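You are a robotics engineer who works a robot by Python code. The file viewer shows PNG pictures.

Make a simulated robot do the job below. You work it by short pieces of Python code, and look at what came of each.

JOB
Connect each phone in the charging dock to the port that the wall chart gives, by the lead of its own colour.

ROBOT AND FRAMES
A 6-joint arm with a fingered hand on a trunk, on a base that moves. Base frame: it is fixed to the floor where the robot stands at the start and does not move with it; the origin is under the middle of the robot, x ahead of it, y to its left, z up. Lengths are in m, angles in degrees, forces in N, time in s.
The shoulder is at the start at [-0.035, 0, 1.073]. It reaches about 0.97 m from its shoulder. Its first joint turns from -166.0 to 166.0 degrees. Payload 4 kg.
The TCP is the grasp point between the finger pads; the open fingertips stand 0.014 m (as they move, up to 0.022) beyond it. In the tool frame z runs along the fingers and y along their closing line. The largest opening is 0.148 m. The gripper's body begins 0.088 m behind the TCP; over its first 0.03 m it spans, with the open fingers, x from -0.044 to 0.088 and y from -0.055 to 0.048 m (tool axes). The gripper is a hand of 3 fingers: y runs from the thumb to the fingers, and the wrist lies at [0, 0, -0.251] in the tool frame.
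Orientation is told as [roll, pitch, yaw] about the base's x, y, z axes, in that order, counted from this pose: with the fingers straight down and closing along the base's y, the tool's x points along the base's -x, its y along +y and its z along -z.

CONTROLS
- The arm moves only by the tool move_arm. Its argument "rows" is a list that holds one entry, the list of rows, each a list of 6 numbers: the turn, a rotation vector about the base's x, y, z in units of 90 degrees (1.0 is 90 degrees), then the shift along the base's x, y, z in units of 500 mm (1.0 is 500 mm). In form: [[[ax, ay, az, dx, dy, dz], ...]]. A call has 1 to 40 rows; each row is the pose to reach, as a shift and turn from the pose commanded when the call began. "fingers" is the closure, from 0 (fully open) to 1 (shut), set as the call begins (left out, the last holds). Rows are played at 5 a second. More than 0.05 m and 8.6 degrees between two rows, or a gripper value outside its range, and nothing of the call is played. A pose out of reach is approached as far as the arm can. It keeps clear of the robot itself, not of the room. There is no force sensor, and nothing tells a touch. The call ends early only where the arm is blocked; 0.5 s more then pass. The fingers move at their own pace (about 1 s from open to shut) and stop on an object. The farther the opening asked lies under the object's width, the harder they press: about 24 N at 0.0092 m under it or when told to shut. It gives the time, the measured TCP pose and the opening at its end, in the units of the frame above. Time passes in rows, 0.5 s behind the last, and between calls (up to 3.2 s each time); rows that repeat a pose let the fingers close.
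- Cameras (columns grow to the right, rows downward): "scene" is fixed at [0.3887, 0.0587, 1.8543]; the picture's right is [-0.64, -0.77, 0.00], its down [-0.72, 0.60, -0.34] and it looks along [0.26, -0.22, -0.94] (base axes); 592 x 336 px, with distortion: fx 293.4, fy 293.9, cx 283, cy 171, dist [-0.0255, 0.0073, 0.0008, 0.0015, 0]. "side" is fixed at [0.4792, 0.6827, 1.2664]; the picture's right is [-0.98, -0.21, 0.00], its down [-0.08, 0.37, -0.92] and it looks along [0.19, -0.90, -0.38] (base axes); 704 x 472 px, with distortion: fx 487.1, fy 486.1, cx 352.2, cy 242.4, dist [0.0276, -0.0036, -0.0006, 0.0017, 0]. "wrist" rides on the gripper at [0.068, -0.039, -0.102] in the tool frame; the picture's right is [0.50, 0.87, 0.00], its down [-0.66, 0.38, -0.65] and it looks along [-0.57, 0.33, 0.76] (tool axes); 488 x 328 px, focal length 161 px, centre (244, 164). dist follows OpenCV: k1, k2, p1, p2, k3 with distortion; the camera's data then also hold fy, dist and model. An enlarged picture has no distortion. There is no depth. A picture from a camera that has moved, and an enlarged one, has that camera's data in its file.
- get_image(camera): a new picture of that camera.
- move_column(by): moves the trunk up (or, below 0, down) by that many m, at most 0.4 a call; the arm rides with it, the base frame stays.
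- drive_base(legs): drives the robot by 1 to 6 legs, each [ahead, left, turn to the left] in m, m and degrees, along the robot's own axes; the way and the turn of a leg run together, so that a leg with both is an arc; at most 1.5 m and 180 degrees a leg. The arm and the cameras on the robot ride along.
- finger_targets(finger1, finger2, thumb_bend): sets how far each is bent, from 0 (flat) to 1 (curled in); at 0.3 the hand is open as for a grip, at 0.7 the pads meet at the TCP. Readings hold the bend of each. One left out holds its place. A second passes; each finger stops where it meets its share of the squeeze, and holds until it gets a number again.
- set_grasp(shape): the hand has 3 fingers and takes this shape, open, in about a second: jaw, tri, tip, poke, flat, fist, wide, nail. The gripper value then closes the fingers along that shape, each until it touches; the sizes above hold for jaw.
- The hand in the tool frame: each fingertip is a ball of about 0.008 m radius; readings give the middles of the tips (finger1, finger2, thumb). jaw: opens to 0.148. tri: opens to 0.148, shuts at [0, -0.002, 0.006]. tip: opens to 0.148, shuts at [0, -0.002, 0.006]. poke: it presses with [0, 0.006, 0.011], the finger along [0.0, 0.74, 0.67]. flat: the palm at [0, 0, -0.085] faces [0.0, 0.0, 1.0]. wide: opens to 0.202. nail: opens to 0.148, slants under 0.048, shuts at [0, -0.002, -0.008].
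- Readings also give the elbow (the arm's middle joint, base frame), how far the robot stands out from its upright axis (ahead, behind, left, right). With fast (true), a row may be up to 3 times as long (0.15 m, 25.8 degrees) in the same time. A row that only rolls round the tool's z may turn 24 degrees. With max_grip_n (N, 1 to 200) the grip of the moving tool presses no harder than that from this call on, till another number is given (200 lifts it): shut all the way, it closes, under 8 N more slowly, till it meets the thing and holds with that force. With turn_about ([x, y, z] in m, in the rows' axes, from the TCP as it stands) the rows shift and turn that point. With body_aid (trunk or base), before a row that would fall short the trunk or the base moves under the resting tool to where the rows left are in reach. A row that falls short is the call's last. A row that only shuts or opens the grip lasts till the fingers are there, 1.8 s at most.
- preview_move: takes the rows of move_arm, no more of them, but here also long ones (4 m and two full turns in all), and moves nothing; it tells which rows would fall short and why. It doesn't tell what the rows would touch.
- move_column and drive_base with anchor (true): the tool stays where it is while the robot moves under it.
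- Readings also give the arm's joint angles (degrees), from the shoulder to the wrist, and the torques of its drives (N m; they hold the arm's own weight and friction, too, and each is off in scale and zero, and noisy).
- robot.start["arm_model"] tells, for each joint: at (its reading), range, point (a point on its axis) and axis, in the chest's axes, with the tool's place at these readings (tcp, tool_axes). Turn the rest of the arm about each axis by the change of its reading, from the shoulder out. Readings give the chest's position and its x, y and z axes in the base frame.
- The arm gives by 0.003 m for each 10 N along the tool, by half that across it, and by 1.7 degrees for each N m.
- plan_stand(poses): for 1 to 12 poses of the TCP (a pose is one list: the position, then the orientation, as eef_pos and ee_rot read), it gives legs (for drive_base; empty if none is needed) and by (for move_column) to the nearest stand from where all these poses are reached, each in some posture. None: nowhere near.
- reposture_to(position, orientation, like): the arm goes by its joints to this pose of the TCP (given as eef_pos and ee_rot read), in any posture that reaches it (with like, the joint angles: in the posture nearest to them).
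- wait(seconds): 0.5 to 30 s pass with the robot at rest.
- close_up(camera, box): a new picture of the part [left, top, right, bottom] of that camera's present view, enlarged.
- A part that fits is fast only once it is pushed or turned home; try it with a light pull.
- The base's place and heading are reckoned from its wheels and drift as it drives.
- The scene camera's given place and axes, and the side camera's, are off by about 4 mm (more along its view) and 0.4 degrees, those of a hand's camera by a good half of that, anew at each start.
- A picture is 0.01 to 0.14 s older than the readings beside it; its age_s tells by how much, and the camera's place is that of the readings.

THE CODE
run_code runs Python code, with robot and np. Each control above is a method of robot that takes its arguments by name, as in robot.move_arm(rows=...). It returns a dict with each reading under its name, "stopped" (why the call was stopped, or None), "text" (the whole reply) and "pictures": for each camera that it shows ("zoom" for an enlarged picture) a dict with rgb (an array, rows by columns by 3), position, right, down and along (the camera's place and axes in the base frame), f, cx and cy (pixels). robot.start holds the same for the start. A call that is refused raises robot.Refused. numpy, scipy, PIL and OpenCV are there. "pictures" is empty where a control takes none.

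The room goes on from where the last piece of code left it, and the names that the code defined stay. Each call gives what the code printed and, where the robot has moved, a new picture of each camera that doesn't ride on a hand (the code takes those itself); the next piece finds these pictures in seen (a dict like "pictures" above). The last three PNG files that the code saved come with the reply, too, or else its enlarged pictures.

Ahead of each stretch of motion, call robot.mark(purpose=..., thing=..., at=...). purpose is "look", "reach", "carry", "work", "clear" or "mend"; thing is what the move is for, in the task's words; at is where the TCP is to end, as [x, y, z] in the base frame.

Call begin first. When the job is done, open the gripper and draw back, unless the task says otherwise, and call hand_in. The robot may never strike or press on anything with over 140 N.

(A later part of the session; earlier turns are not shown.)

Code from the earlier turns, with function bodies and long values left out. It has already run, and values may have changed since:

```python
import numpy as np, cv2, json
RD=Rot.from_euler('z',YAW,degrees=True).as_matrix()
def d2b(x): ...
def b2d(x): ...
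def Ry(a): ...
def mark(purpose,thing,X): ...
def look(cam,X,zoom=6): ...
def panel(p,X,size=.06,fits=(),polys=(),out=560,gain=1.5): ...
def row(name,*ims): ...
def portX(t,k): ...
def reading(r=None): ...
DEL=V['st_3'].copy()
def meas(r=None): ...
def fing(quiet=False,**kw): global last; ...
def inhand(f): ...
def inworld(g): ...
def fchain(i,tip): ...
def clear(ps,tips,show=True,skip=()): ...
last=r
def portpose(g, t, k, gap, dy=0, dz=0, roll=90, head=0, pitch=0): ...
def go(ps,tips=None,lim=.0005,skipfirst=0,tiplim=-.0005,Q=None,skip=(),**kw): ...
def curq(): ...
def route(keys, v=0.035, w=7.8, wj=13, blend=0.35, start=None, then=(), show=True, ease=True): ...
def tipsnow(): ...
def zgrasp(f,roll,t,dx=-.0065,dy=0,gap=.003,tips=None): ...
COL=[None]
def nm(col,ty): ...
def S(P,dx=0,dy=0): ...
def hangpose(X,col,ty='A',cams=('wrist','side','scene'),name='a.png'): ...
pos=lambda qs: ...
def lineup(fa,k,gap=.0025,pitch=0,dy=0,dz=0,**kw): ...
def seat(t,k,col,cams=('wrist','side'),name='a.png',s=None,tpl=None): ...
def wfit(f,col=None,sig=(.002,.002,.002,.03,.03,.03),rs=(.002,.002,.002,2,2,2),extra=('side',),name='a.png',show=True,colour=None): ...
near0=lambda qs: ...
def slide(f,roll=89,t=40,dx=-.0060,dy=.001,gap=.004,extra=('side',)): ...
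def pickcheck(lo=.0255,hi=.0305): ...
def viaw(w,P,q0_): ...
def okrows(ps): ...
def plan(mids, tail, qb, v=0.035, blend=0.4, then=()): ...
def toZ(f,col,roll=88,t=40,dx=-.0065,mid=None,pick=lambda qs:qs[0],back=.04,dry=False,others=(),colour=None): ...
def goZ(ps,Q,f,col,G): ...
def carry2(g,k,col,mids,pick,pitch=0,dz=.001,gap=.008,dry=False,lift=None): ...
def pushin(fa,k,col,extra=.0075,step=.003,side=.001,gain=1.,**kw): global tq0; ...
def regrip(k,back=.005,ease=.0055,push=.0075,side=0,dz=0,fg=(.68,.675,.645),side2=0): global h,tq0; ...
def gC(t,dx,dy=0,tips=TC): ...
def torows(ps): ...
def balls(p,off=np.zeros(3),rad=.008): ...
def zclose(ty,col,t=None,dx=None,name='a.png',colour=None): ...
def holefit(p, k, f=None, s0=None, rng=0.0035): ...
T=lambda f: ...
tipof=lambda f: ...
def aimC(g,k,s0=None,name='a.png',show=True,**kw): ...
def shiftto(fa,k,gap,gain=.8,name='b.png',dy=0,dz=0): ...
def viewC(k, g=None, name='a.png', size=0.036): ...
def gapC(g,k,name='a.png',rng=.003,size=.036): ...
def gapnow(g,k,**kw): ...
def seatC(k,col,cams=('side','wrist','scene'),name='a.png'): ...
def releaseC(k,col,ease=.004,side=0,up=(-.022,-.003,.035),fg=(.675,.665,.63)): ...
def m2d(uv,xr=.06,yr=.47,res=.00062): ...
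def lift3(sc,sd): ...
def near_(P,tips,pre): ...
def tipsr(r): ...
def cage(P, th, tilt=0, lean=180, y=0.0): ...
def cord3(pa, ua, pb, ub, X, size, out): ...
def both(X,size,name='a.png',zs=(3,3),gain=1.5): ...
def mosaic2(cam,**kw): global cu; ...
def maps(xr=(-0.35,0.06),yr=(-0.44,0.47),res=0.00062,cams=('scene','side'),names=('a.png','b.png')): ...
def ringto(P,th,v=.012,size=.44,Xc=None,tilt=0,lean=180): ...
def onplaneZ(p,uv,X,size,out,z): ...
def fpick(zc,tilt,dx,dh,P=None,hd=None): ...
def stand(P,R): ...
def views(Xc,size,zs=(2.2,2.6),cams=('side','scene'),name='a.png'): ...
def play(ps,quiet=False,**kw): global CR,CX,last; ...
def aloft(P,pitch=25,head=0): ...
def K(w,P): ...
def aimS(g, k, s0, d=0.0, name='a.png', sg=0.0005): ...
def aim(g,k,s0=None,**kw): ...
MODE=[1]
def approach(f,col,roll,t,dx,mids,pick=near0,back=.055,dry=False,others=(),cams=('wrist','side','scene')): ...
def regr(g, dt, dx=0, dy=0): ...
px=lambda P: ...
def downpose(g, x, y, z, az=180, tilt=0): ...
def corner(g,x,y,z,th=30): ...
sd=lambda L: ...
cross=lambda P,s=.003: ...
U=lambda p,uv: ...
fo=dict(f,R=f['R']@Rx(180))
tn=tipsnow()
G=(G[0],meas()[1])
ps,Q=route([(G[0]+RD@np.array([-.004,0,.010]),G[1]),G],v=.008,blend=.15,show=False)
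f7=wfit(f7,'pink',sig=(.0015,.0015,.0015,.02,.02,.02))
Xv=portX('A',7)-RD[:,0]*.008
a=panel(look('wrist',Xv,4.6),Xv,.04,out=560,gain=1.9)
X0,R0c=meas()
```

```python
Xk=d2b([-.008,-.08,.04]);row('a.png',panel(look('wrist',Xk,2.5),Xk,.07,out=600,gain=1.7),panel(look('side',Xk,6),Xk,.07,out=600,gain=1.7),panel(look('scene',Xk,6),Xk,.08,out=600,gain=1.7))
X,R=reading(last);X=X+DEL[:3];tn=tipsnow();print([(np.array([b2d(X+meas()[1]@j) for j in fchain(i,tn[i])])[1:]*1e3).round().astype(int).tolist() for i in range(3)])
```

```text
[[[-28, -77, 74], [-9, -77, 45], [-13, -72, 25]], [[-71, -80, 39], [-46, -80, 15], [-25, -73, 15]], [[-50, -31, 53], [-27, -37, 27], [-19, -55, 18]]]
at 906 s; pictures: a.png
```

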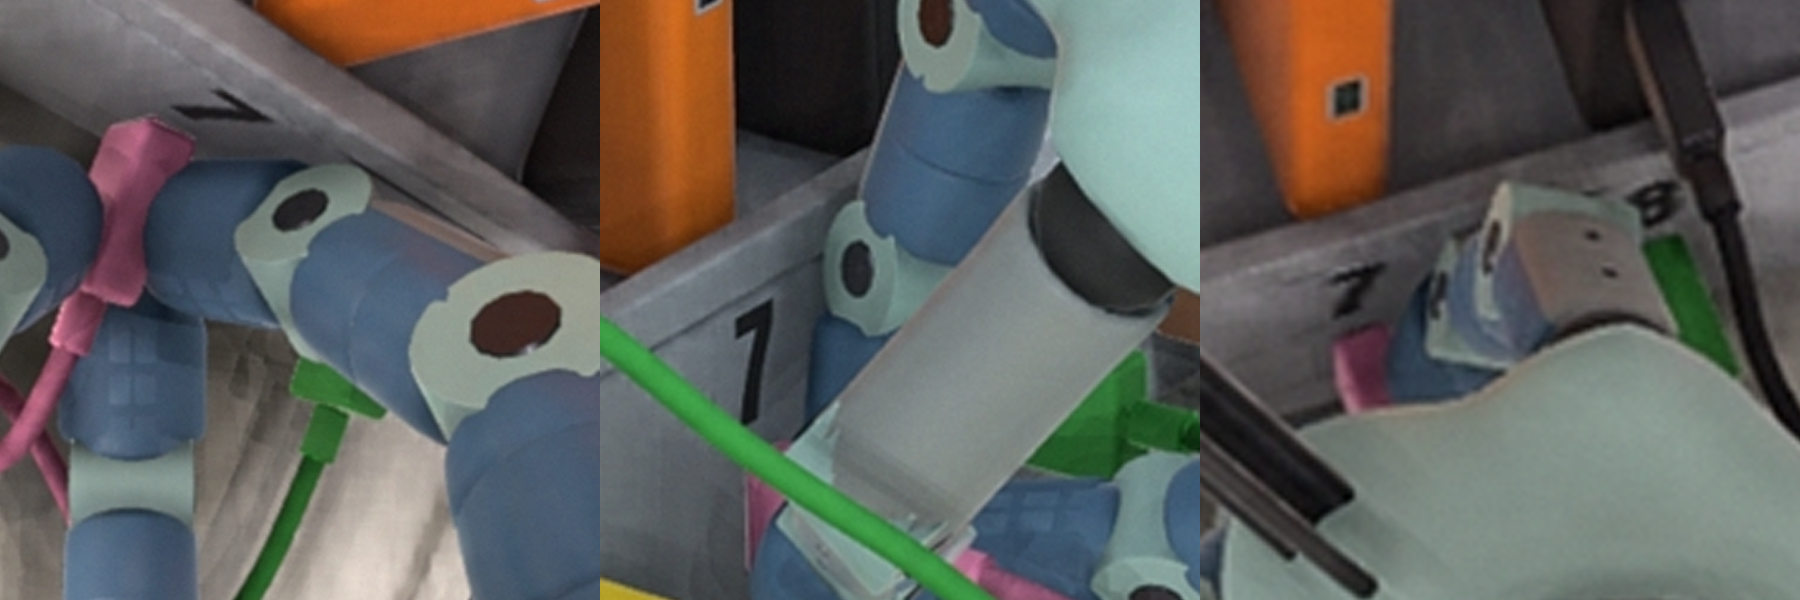

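```python
a=panel(look('wrist',Xv,4.6),Xv,.04,out=560,gain=1.9)
X0,R0c=meas();c=X0+R0c@np.array([0,0,.0065])
def tilted(a_,d): Rr=RD@Ry(-a_)@RD.T;return c+Rr@(X0-c)+RD@np.array(d),Rr@R0c
ps=[tilted(2.5,[-.0008,0,0]),tilted(5,[-.0012,0,0])];print((RD.T@ps[-1][1][:,2]).round(2),(RD.T@R0c[:,2]).round(2));assert okrows(ps);play(ps)
row('a.png',a,panel(look('wrist',Xv,4.6),Xv,.04,out=560,gain=1.9),panel(look('side',Xv,6),Xv,.07,out=560,gain=1.7))
```

```text
[ 0.71 -0.06 -0.7 ] [ 0.64 -0.06 -0.76]
t 906.5  D [-17.7 -66.   23. ] read-cmd [-6.6  0.3  0.3] bend [0.69, 0.69, 0.69] tips [[6.9, 6.8, 5.8], [-8.0, 4.4, 5.4], [0.6, -12.2, 7.3]] F [-8.1 -0.2  0.7]
at 906 s; pictures: scene, side, a.png
```

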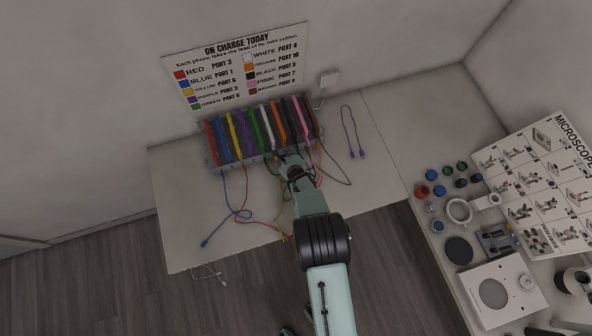

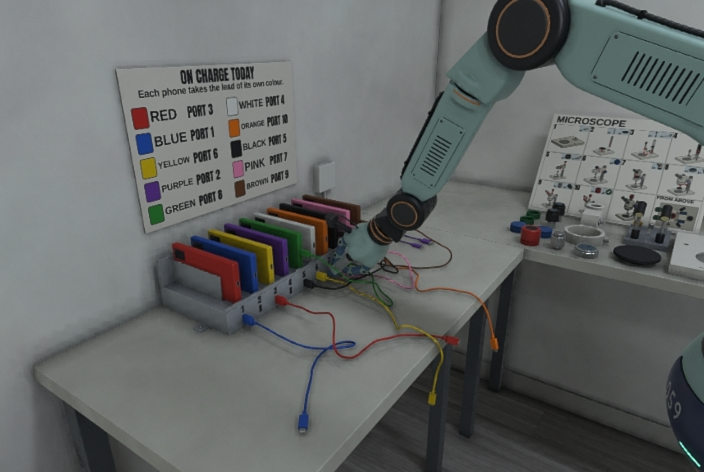

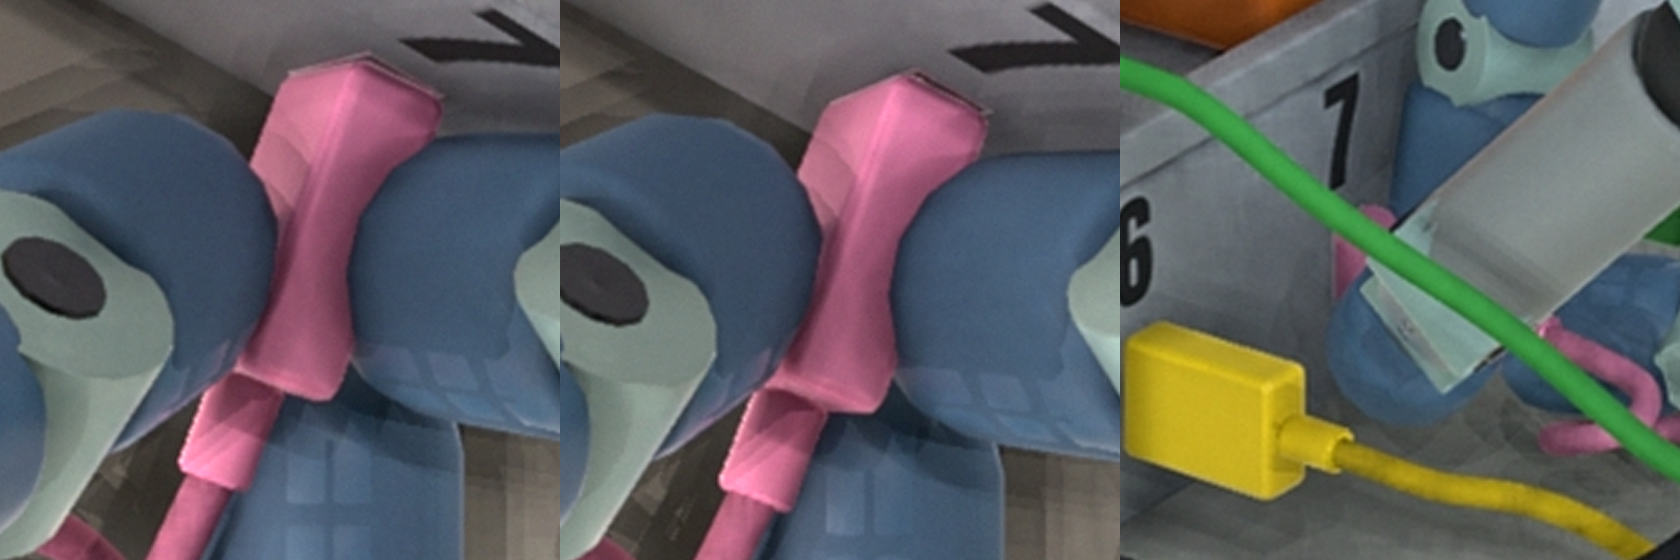

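```python
a=panel(look('wrist',Xv,4.6),Xv,.04,out=560,gain=1.9)
X0,R0c=meas();play([(X0+RD@np.array([.001,-.0003,.0004]),R0c),(X0+RD@np.array([.0022,-.0008,.0008]),R0c)])
row('a.png',a,panel(look('wrist',Xv,4.6),Xv,.04,out=560,gain=1.9),panel(look('side',Xv,6),Xv,.07,out=560,gain=1.7))
```

```text
t 907.0  D [-15.5 -66.8  23.8] read-cmd [-8.6  1.1 -0.5] bend [0.69, 0.69, 0.69] tips [[6.9, 6.8, 5.8], [-8.0, 4.4, 5.4], [0.6, -12.2, 7.3]] F [-14.4   2.4   3.8]
at 907 s; pictures: scene, side, a.png
```

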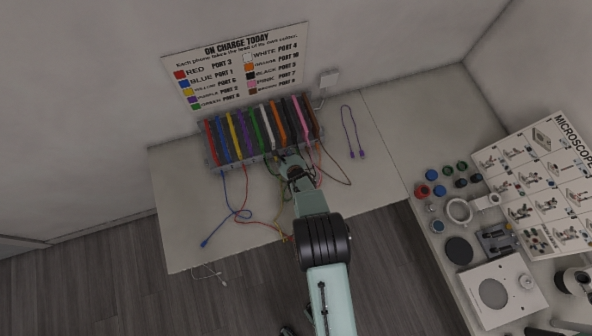

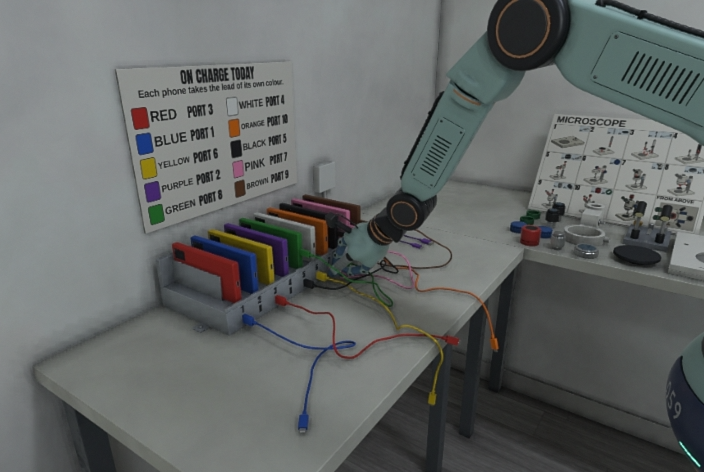

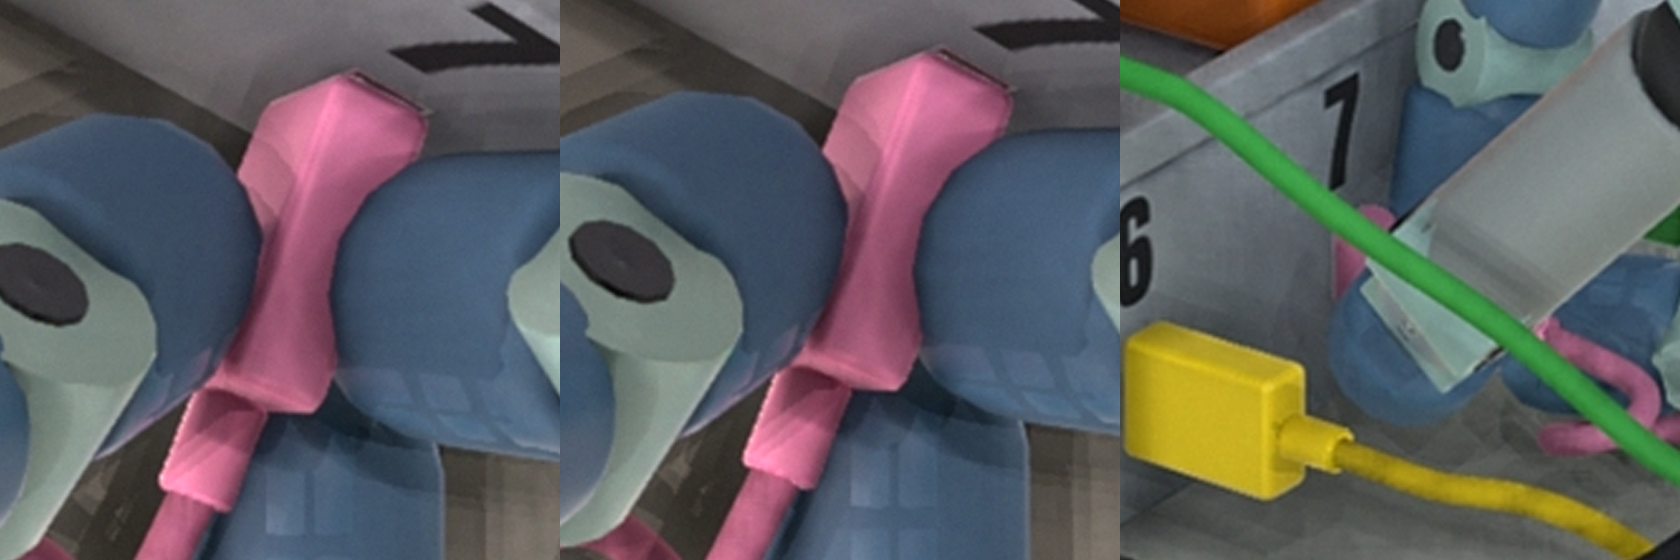

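```python
X0,R0c=meas();c=X0+R0c@np.array([0,0,.0065]);ps=[tilted(-2,[-.003,0,.0003]),tilted(-4,[-.0075,-.0005,.0005])];assert okrows(ps);play(ps)
fing(finger1=.675,finger2=.675,thumb_bend=.655,quiet=True);X1,R0c=meas();mark('clear',nm('pink','A'),X1+RD@np.array([-.02,-.002,.035]))
ps,Q=route([(X1+RD@np.array([-.002,-.0035,.003]),R0c),(X1+RD@np.array([-.02,-.002,.035]),R0c)],v=.012,blend=.15,show=False);assert okrows(ps);go(ps,Q=Q,lim=-.008,tiplim=-.008,skip=('table','plA7','coA7'),quiet=True)
fs=seat('A',7,'pink',cams=('wrist','side'),name='b.png');fs=seat('A',7,'pink',cams=('side',),name=None);fs=seat('A',6,'yellow',cams=('side',),name=None)
row('a.png',*[panel(look('wrist',portX('A',k),6),portX('A',k)-RD[:,0]*.008,.04,out=520,gain=1.9) for k in (6,7,8)])
```

```text
t 907.7  D [-22.7 -67.3  24.6] read-cmd [-2.1  1.5 -0.8] bend [0.69, 0.69, 0.69] tips [[6.9, 6.8, 5.8], [-8.0, 4.4, 5.4], [0.6, -12.2, 7.3]] F [-2.4  1.   0.3]
dock:-0.1 f1L1@0 | dock:0.4 f1L2@0 | ph7:10.1 f1L1@0 | ph7:10.6 f1L2@0 | plA6:0.7 f3L1@0 | plA6:1.2 f3L2@0 | coA6:2.4 f3L1@0 | coA6:2.9 f3L2@0 | plA8:18.8 f2L1@0 | plA8:15.0 f2L2@0 | coA8:5.9 f2L1@1 | coA8:6.4 f2L2@1 | plC8:11.4 f1L1@1 | plC8:12.3 f1L2@3 | coC8:7.8 f1L0@1 | coC8:10.9 f1L2@4
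seat A 7 depth 8.7 of 9.0 [0.3 0.4] [-0.5  1.2 88.4] inl 0.89/96 [[0.0, 0.0, 0.0]]
seat A 7 depth 8.8 of 9.0 [-1.  -0.4] [-3.  -0.4 88.9] inl 0.91/54 []
seat A 6 depth 9.3 of 9.0 [-0.   0.1] [-0.5 -0.1 91.5] inl 0.93/55 []
at 911 s; pictures: scene, side, b.png, a.png
```

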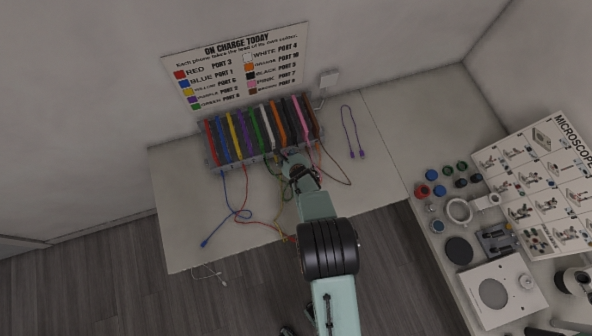

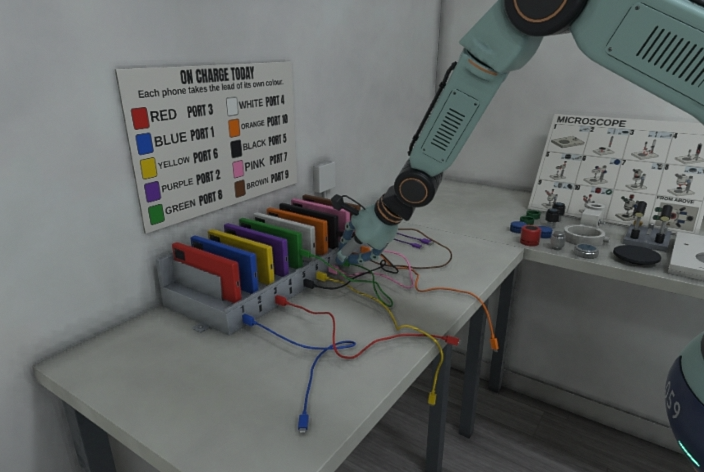

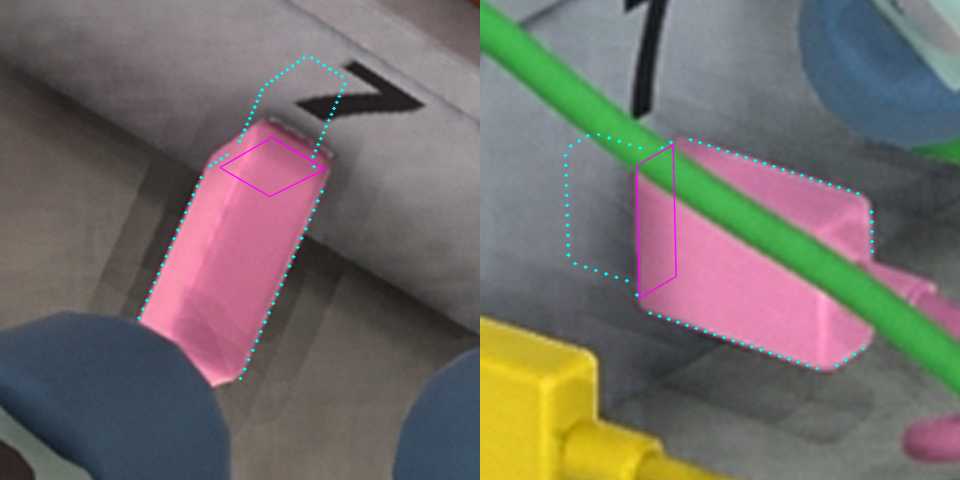

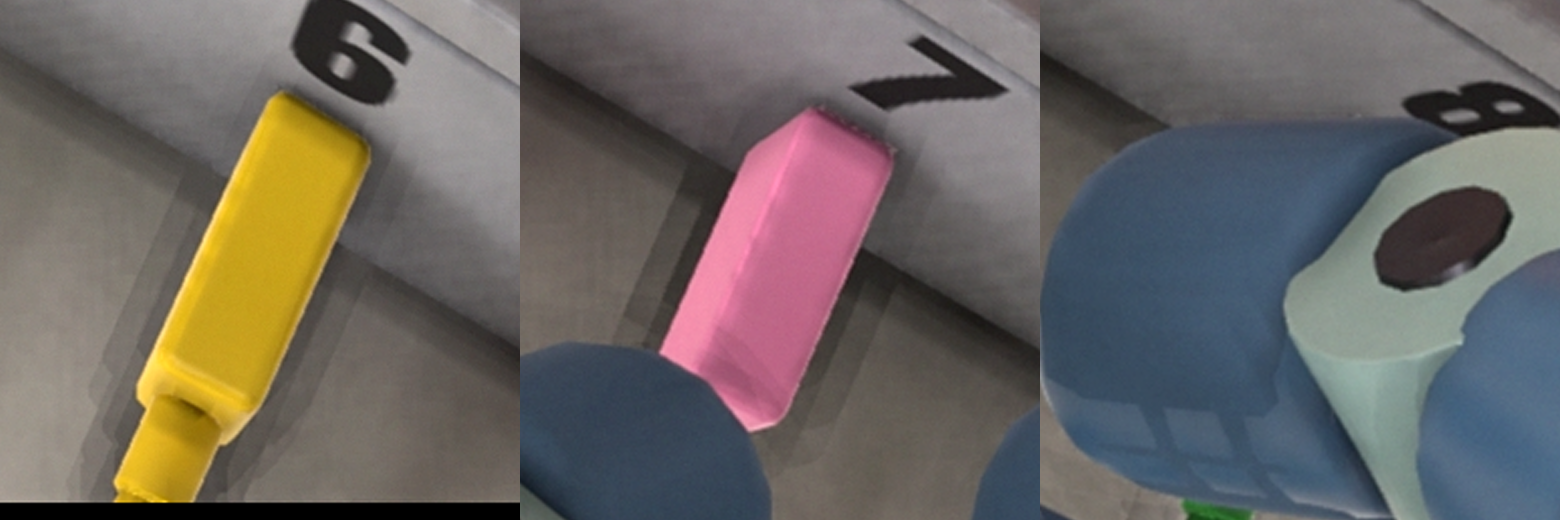

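```python
print(curq().round());COL[0]='orange'
fo2=hangpose(fo['X'],'orange','C',cams=('side','scene') if 0 else ('side',),name='b.png');print(np.linalg.norm(fo2['X']-fo['X']))
mids=[(.0,(-.085,-.065,.125)),(.2,(-.30,-.11,.11)),(.6,(-.385,-.13,.0))]
approach(fo,'orange',92,34,-.0067,mids,back=.04,dry=True)
```

```text
[ 32.  51.  94. -26. -12. 107.]
 pos mm [-348.6 -141.5  -87.5] head,pitch,roll [-177.5  -74.7  -79. ] sd [0.92 0.94 1.46 2.44 0.97 0.66] inl 0.89/80
[] axes [[-0.26, -0.01, -0.96], [0.95, -0.15, -0.26]]
0.0018360849152300803
rows 29 variant 0 7.8 from [-26. -12. 107.] to [-15. -67. -97.] twist (172, 174) q3 143.0
plug (np.float64(0.0182), 'nail2', 28) []
plC8:19.0 f1L1@0 | plC8:19.5 f1L2@0 | coC8:12.4 f1L1@0 | coC8:12.9 f1L2@0 | plA7:29.3 nail2@0 | coA7:28.2 nail2@0
at 911 s; pictures: scene, side, b.png
```

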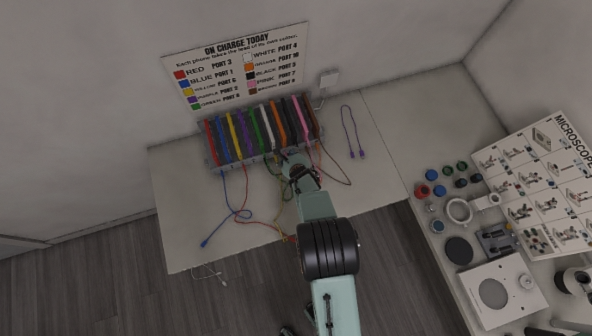

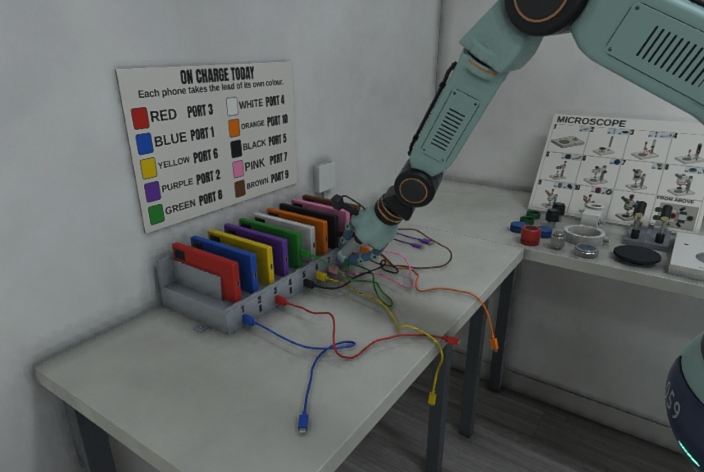

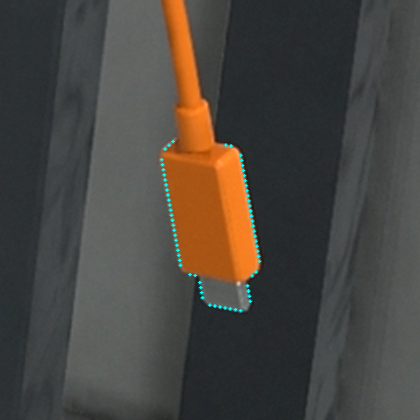

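```python
f=toZ(fo,'orange',91,34,-.0067,mid=mids,pick=near0,colour=True)
```

```text
rows 30 variant 0 7.8 from [-26. -12. 107.] to [-13. -67. -97.] twist (171, 173) q3 144.0
plug (np.float64(0.0182), 'nail2', 29) (np.float64(0.2537), 'palm', 0) at grasp (29.2, 'f2L1', 'table') []
plC8:18.6 f1L1@0 | plC8:19.1 f1L2@0 | coC8:12.3 f1L1@0 | coC8:12.8 f1L2@0 | plA7:28.1 nail2@0 | coA7:27.2 nail2@0
t 917.7  D [-372.4 -123.   -46.2] read-cmd [-0.9  1.5  0.6] bend [0.7, 0.7, 0.59] tips [[8.0, 4.2, 5.6], [-6.8, 3.5, 6.6], [-0.9, -28.1, 5.6]] F [ 12.7  -3.7 -12.4]
 pos mm [-347.6 -143.   -87.1] head,pitch,roll [-179.8  -74.2  104. ] sd [0.5  1.62 0.36 0.73 0.44 1.92] inl 0.79/84
  moved [ 0.2  0.3 -0.5]
balls f1,f2,th in plug [[-22.9, 38.8, 15.2], [-34.6, 29.7, 15.1], [-30.4, 32.2, -16.7]] wrist dir [-0.56  0.83 -0.04]
at 918 s; pictures: scene, side, a.png
```

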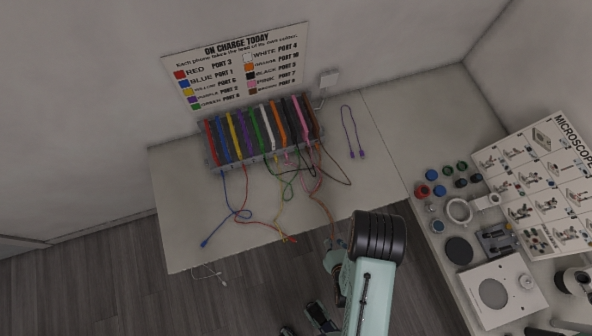

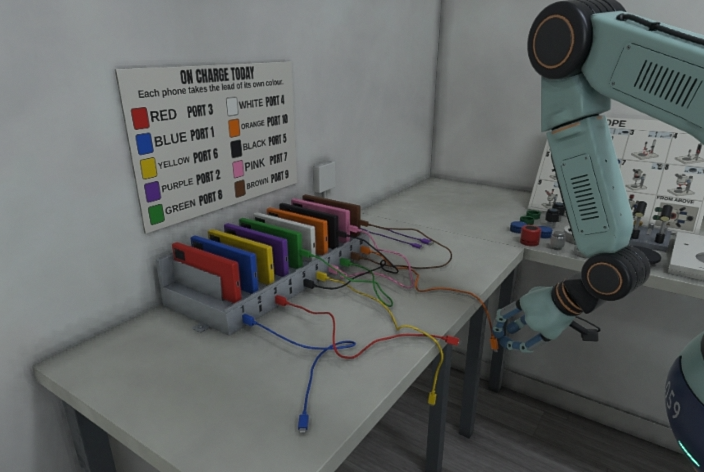

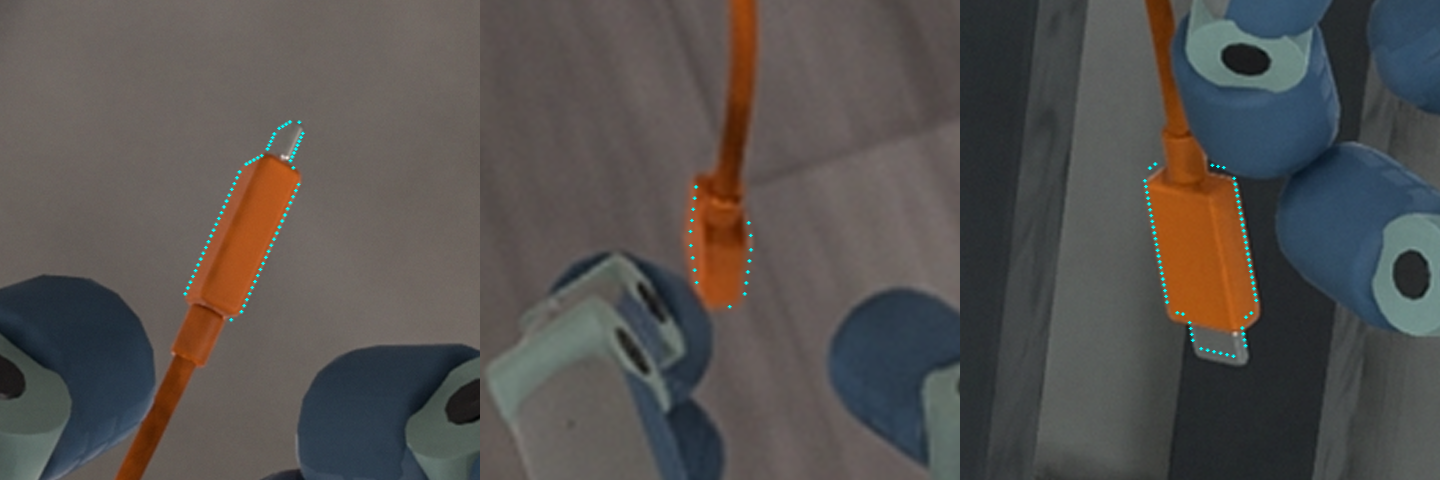

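```python
f=slide(f,89,36,-.0064,dy=0,extra=('side','scene'))
```

```text
(np.float64(0.0036), 'f2L2', 5)
table:27.6 f2L1@5
 pos mm [-346.9 -143.1  -87.4] head,pitch,roll [-179.8  -74.4  104.1] sd [0.34 1.39 0.27 0.67 0.29 1.31] inl 0.79/86
  moved [ 0.1 -0.8  0.1]
balls f1,f2,th in plug [[-0.4, 5.7, 15.6], [-11.7, -3.8, 14.8], [-7.7, 1.2, -16.7]] wrist dir [-0.59  0.81  0.02]
at 919 s; pictures: scene, side, a.png
```

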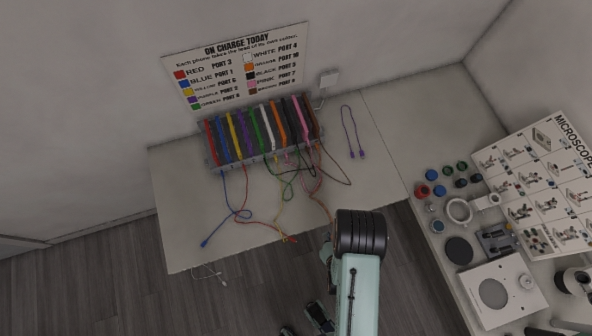

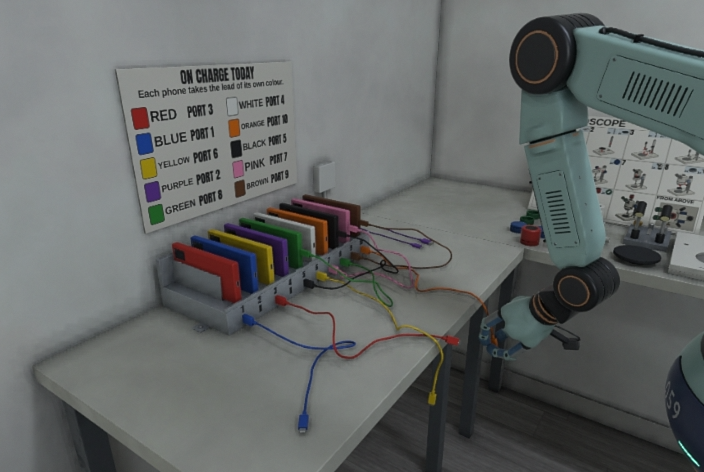

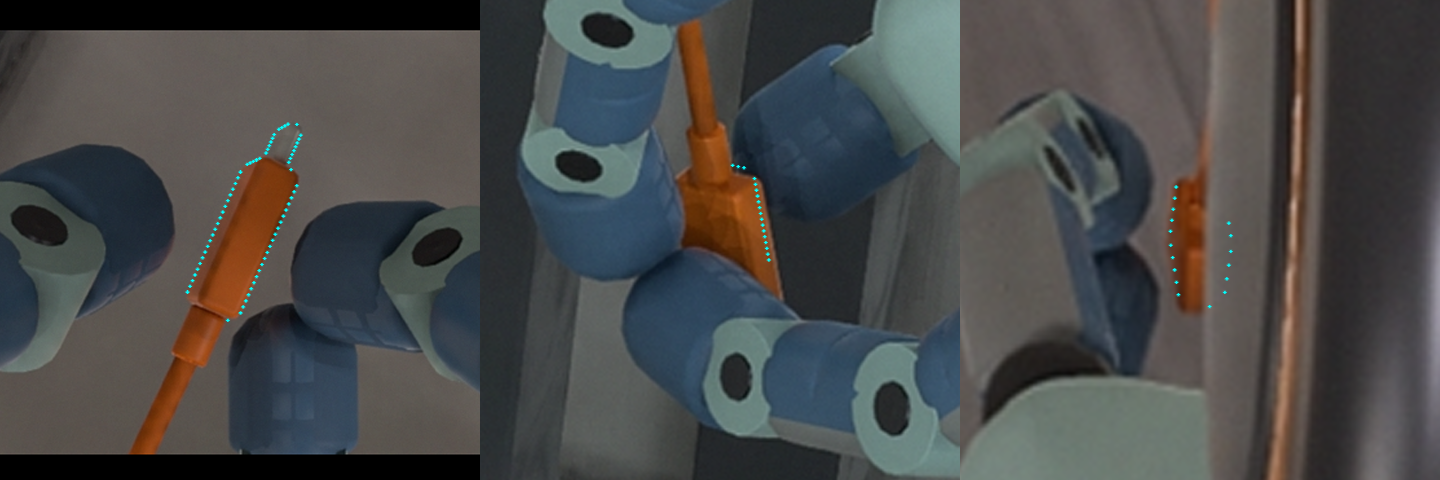

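```python
h=zclose('C','orange',t=36,colour=True);g=inhand(h);tn=tipsnow()
for gap in (.008,-.0064): P=portpose(g,'C',7,gap,pitch=-2);print(gap,S(P),end=' ');clear([P],tn)
mids=[(.06,(-.365,-.125,-.035)),(.4,(-.335,-.12,.07)),(.75,(-.22,-.11,.16)),(.95,(-.12,-.068,.14))]
ps=carry2(g,7,'orange',mids,near0,dry=True,pitch=-3);print(max(np.linalg.norm(b2d(p[0])-[-.0115,-.189,.018]) for p in ps))
```

```text
t 920.5  D [-346.7 -130.6  -76.9] read-cmd [-2.   0.8  0.3] bend [0.68, 0.68, 0.7] tips [[7.1, 8.2, 7.2], [-7.8, 7.9, 5.9], [-0.2, -9.2, 7.6]] F [ 11.2  -4.2 -11.2]
inl 0.72/53
balls f1,f2,th in plug [[-0.1, 2.7, 9.1], [-11.9, -6.5, 9.1], [-5.7, -2.6, -8.2]] wrist dir [-0.68  0.73  0.02]
0.008 [[33, 49, 92, 118, 12, -36], [33, 49, 92, -62, -12, 144]] dock:28.9 nail3@0 | ph7:13.5 f1L1@0 | ph7:14.0 f1L2@0 | plC8:20.3 f1L1@0 | plC8:19.4 f1L2@0 | coC8:13.7 f2L1@0 | coC8:14.2 f2L2@0
-0.0064 [[33, 50, 88, 109, 11, -27], [33, 50, 88, -71, -11, 153]] dock:20.3 nail3@0 | ph7:1.3 f1L1@0 | ph7:1.8 f1L2@0 | plC8:20.3 f1L1@0 | plC8:19.4 f1L2@0 | coC8:11.7 f2L1@0 | coC8:14.2 f2L2@0
rows 28 variant 0 7.8 from [ -6. -61. -94.] to [-70. -11. 152.] twist (170, 171) q3 143.0
[[[-2, 0, -10], [-9, 3, 1]], [[-1, 3, -10], [-9, 5, 2]], [[1, 5, -8], [-7, 6, 3]], [[3, 7, -7], [-6, 7, 4]], [[5, 7, -5], [-4, 7, 6]], [[7, 6, -3], [-2, 6, 8]], [[9, 5, -2], [-1, 4, 9]], [[10, 2, -1], [0, 2, 10]], [[10, 0, -1], [1, 0, 10]], [[10, 0, -1], [1, 0, 10]]]
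table:23.5 f2L1@1 | table:24.0 f2L2@1 | dock:30.0 nail3@27 | ph7:13.1 f1L1@27 | ph7:13.6 f1L2@27 | plC8:21.0 f1L1@27 | plC8:19.8 f1L2@27 | coC8:13.7 f2L1@27 | coC8:14.2 f2L2@27
0.3590941867853155
at 920 s; pictures: scene, side, a.png
```

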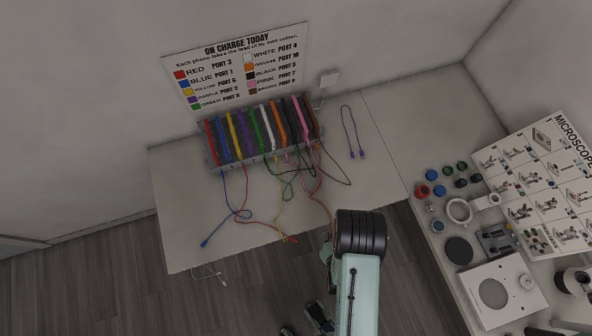

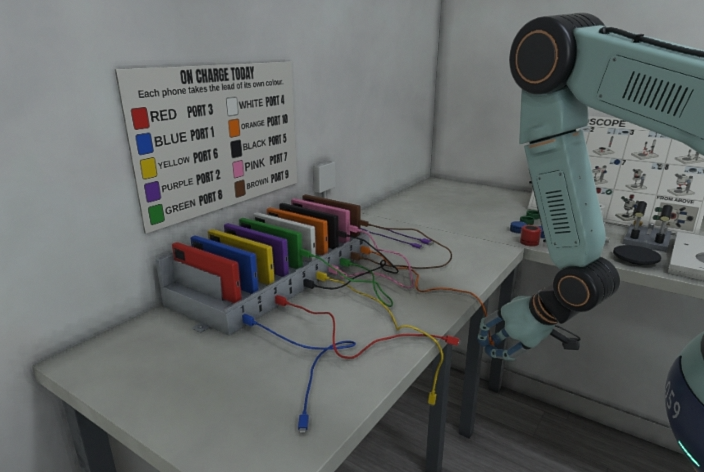

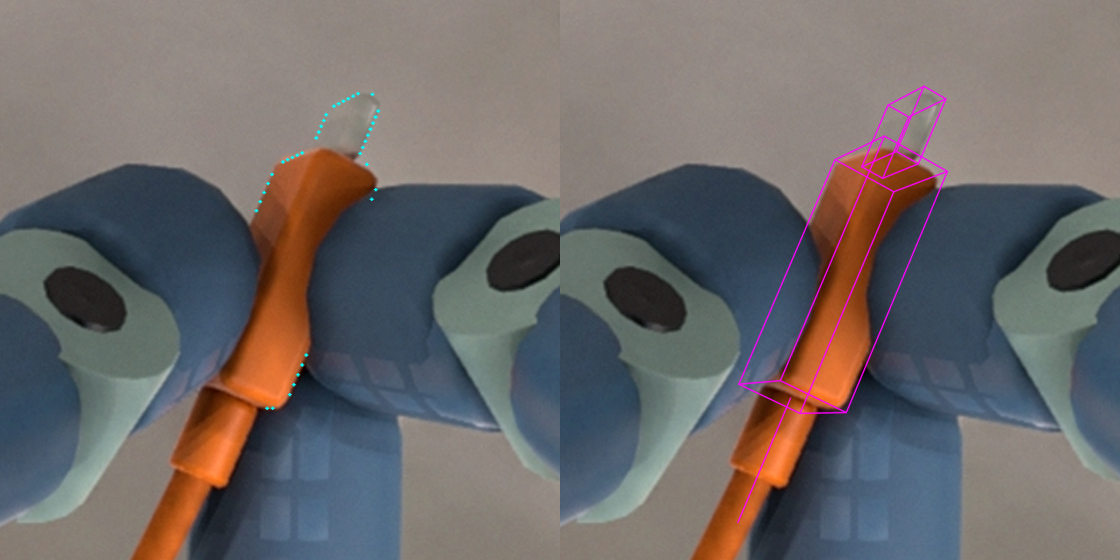

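```python
print(S(portpose(g,'C',7,.008,pitch=-8)));MODE[0]=0;fa=carry2(g,7,'orange',mids,pos,pitch=-8,dz=-.002,gap=.009)
```

```text
[[33, 49, 87, 63, 11, 19], [33, 49, 87, -117, -11, -161]]
rows 28 variant 0 7.8 from [ -6. -61. -94.] to [65. 11. 17.] twist (170, 174) q3 142.0
table:23.5 f2L1@1 | table:24.0 f2L2@1 | dock:29.6 nail3@27 | ph7:12.1 f1L1@27 | ph7:12.6 f1L2@27 | plC8:19.9 f1L1@27 | plC8:19.3 f1L2@27 | coC8:13.7 f2L1@27 | coC8:14.2 f2L2@27
t 926.5  D [-30.6 -64.2  89.6] read-cmd [-1.5  0.7 -1. ] bend [0.69, 0.69, 0.69] tips [[7.6, 6.1, 5.4], [-6.6, 6.5, 6.5], [-0.1, -11.4, 5.8]] F [-1.  -2.1  0.4]
  rim [-1.7  0.9 -0.8] 0.26 72 hole [-1.7  0.8 -0.8] 0.25
 pos mm [-22.9 -60.6  83.9] head,pitch,roll [ 1.5 -4.  91. ] sd [0.12 0.43 0.15 0.8  0.33 0.92] inl 0.71/68
  wrist-only inl 0.73, along ray -0.5, side score 3.6/2.1, side off [-0.1 -0.1  0.1]
tip-port [-11.1    2.88  -1.93]
balls f1,f2,th in plug [[-0.4, 4.9, 8.5], [-10.8, -4.8, 9.0], [-6.2, -0.4, -9.0]] wrist dir [-0.63  0.78 -0.01]
at 926 s; pictures: scene, side, a.png
```

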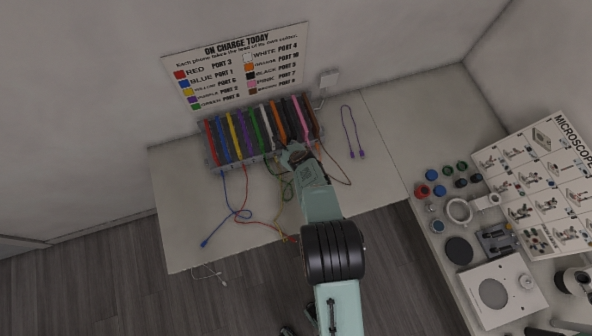

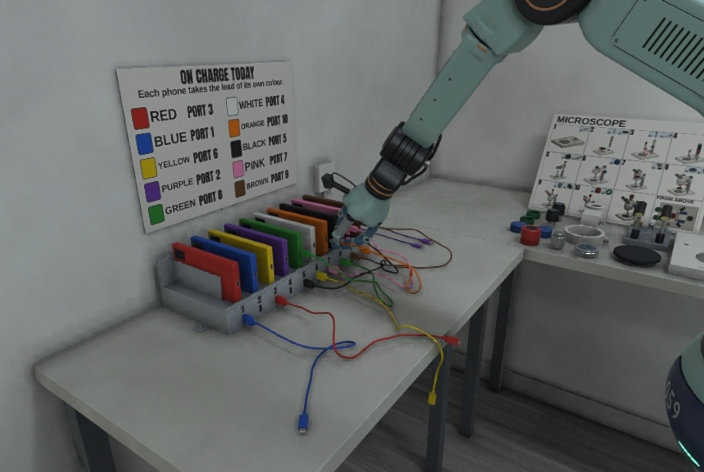

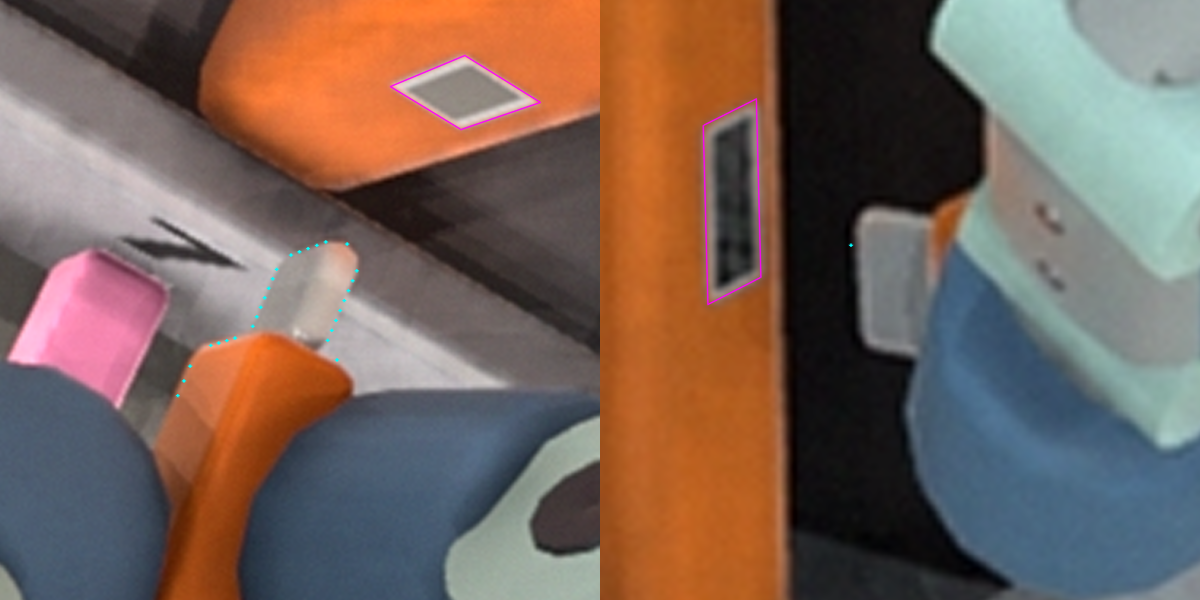

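```python
MODE[0]=1;fa=lineup(fa,7,gap=.003,pitch=0)
```

```text
dock:26.0 nail2@4 | ph7:8.7 f1L1@4 | ph7:9.2 f1L2@4 | plC8:19.8 f1L1@4 | plC8:19.0 f1L2@4 | coC8:12.2 f2L1@4 | coC8:13.3 f2L2@4
  rim [-1.2  1.  -0.7] 0.26 61 hole [-1.   0.9 -0.6] 0.2 inl 0.79
 pos mm [-14.4 -62.7  85. ] head,pitch,roll [-0.4 -1.  90.8] sd [0.12 0.44 0.15 0.67 0.38 1.07] inl 0.79/52
tip-port [-2.55  0.18  0.09]
balls f1,f2,th in plug [[-0.4, 4.8, 8.5], [-10.6, -5.2, 9.3], [-6.2, -1.0, -8.8]] wrist dir [-0.64  0.77 -0.02]
at 928 s; pictures: scene, side, a.png
```

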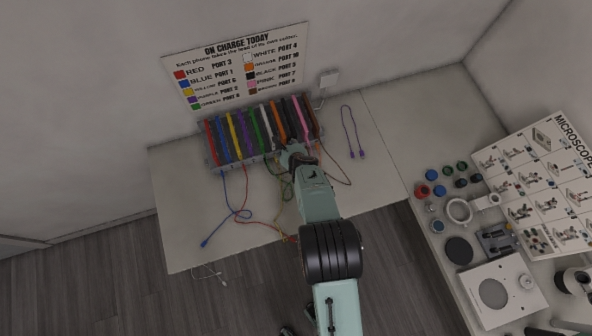

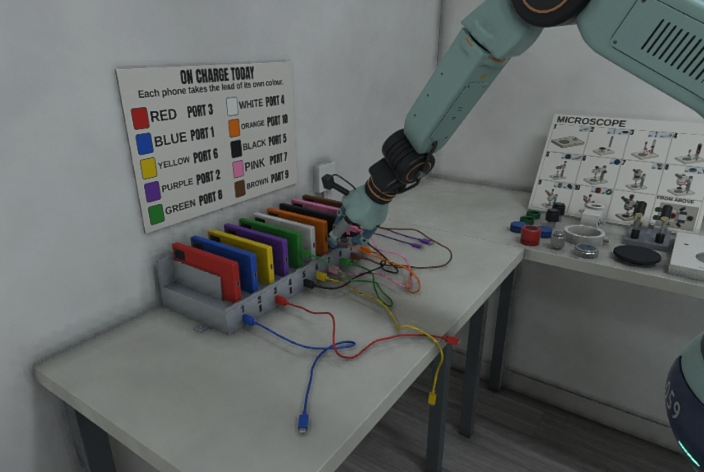

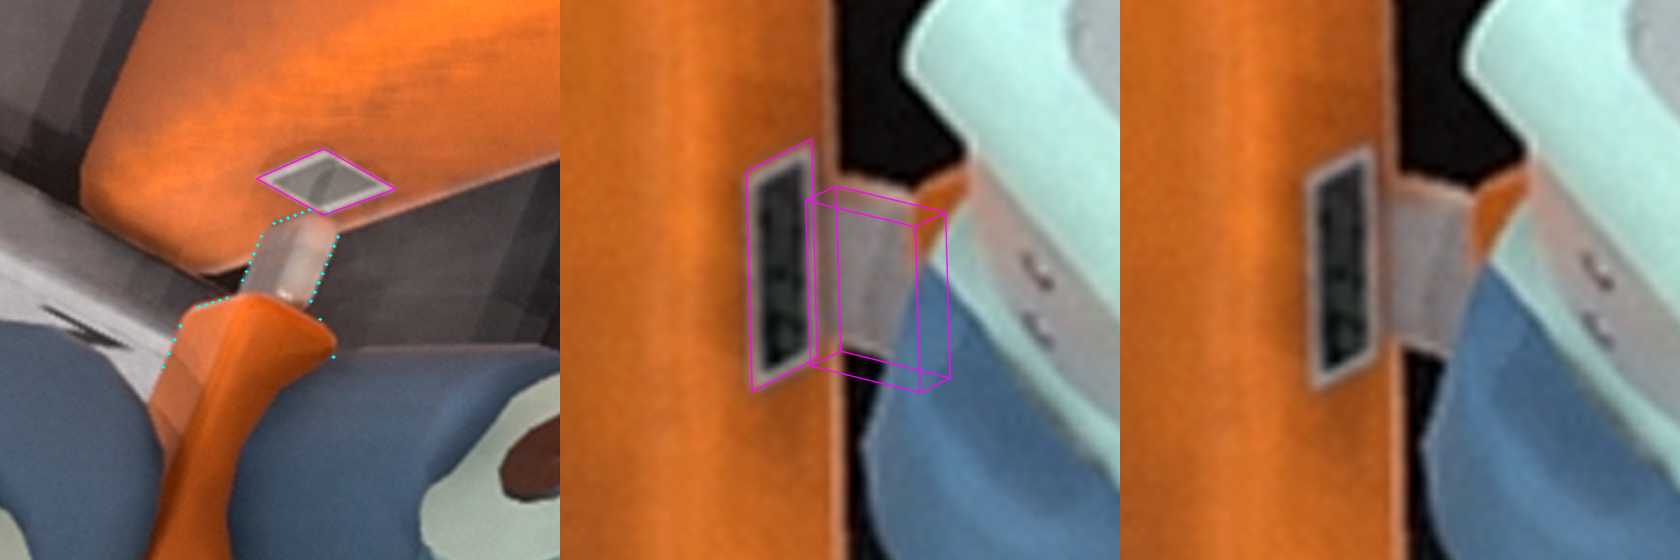

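```python
fa=aimS(inworld(fa['g']),7,fa['sh']['wrist'],-.0011,name='b.png');fa=shiftto(fa,7,.002,gain=.85,name='a.png')
```

```text
rim [-1.2  1.  -0.7] 0.26 55 hole [-1.1  0.9 -0.6] 0.22 inl 0.82
 pos mm [-14.7 -62.5  85.7] head,pitch,roll [-0.2  0.2 90.1] sd [0.17 0.45 0.14 0.69 0.49 1.54] inl 0.82/50
tip-port [-2.8   0.48  1.12]
balls f1,f2,th in plug [[-0.1, 4.0, 8.8], [-10.5, -5.7, 9.4], [-5.9, -1.4, -8.6]] wrist dir [-0.62  0.78 -0.01]
  rim [-1.1  1.3 -0.8] 0.25 50 hole [-1.   1.1 -0.7] 0.2 inl 0.80
 pos mm [-13.7 -62.8  84.5] head,pitch,roll [ 0.   0.8 90.3] sd [0.17 0.45 0.15 0.69 0.54 1.64] inl 0.80/51
tip-port [-1.85  0.31  0.14]
balls f1,f2,th in plug [[-0.2, 4.2, 8.7], [-10.7, -5.4, 9.3], [-6.0, -1.2, -8.7]] wrist dir [-0.62  0.79 -0.02]
at 928 s; pictures: scene, side, b.png, a.png
```

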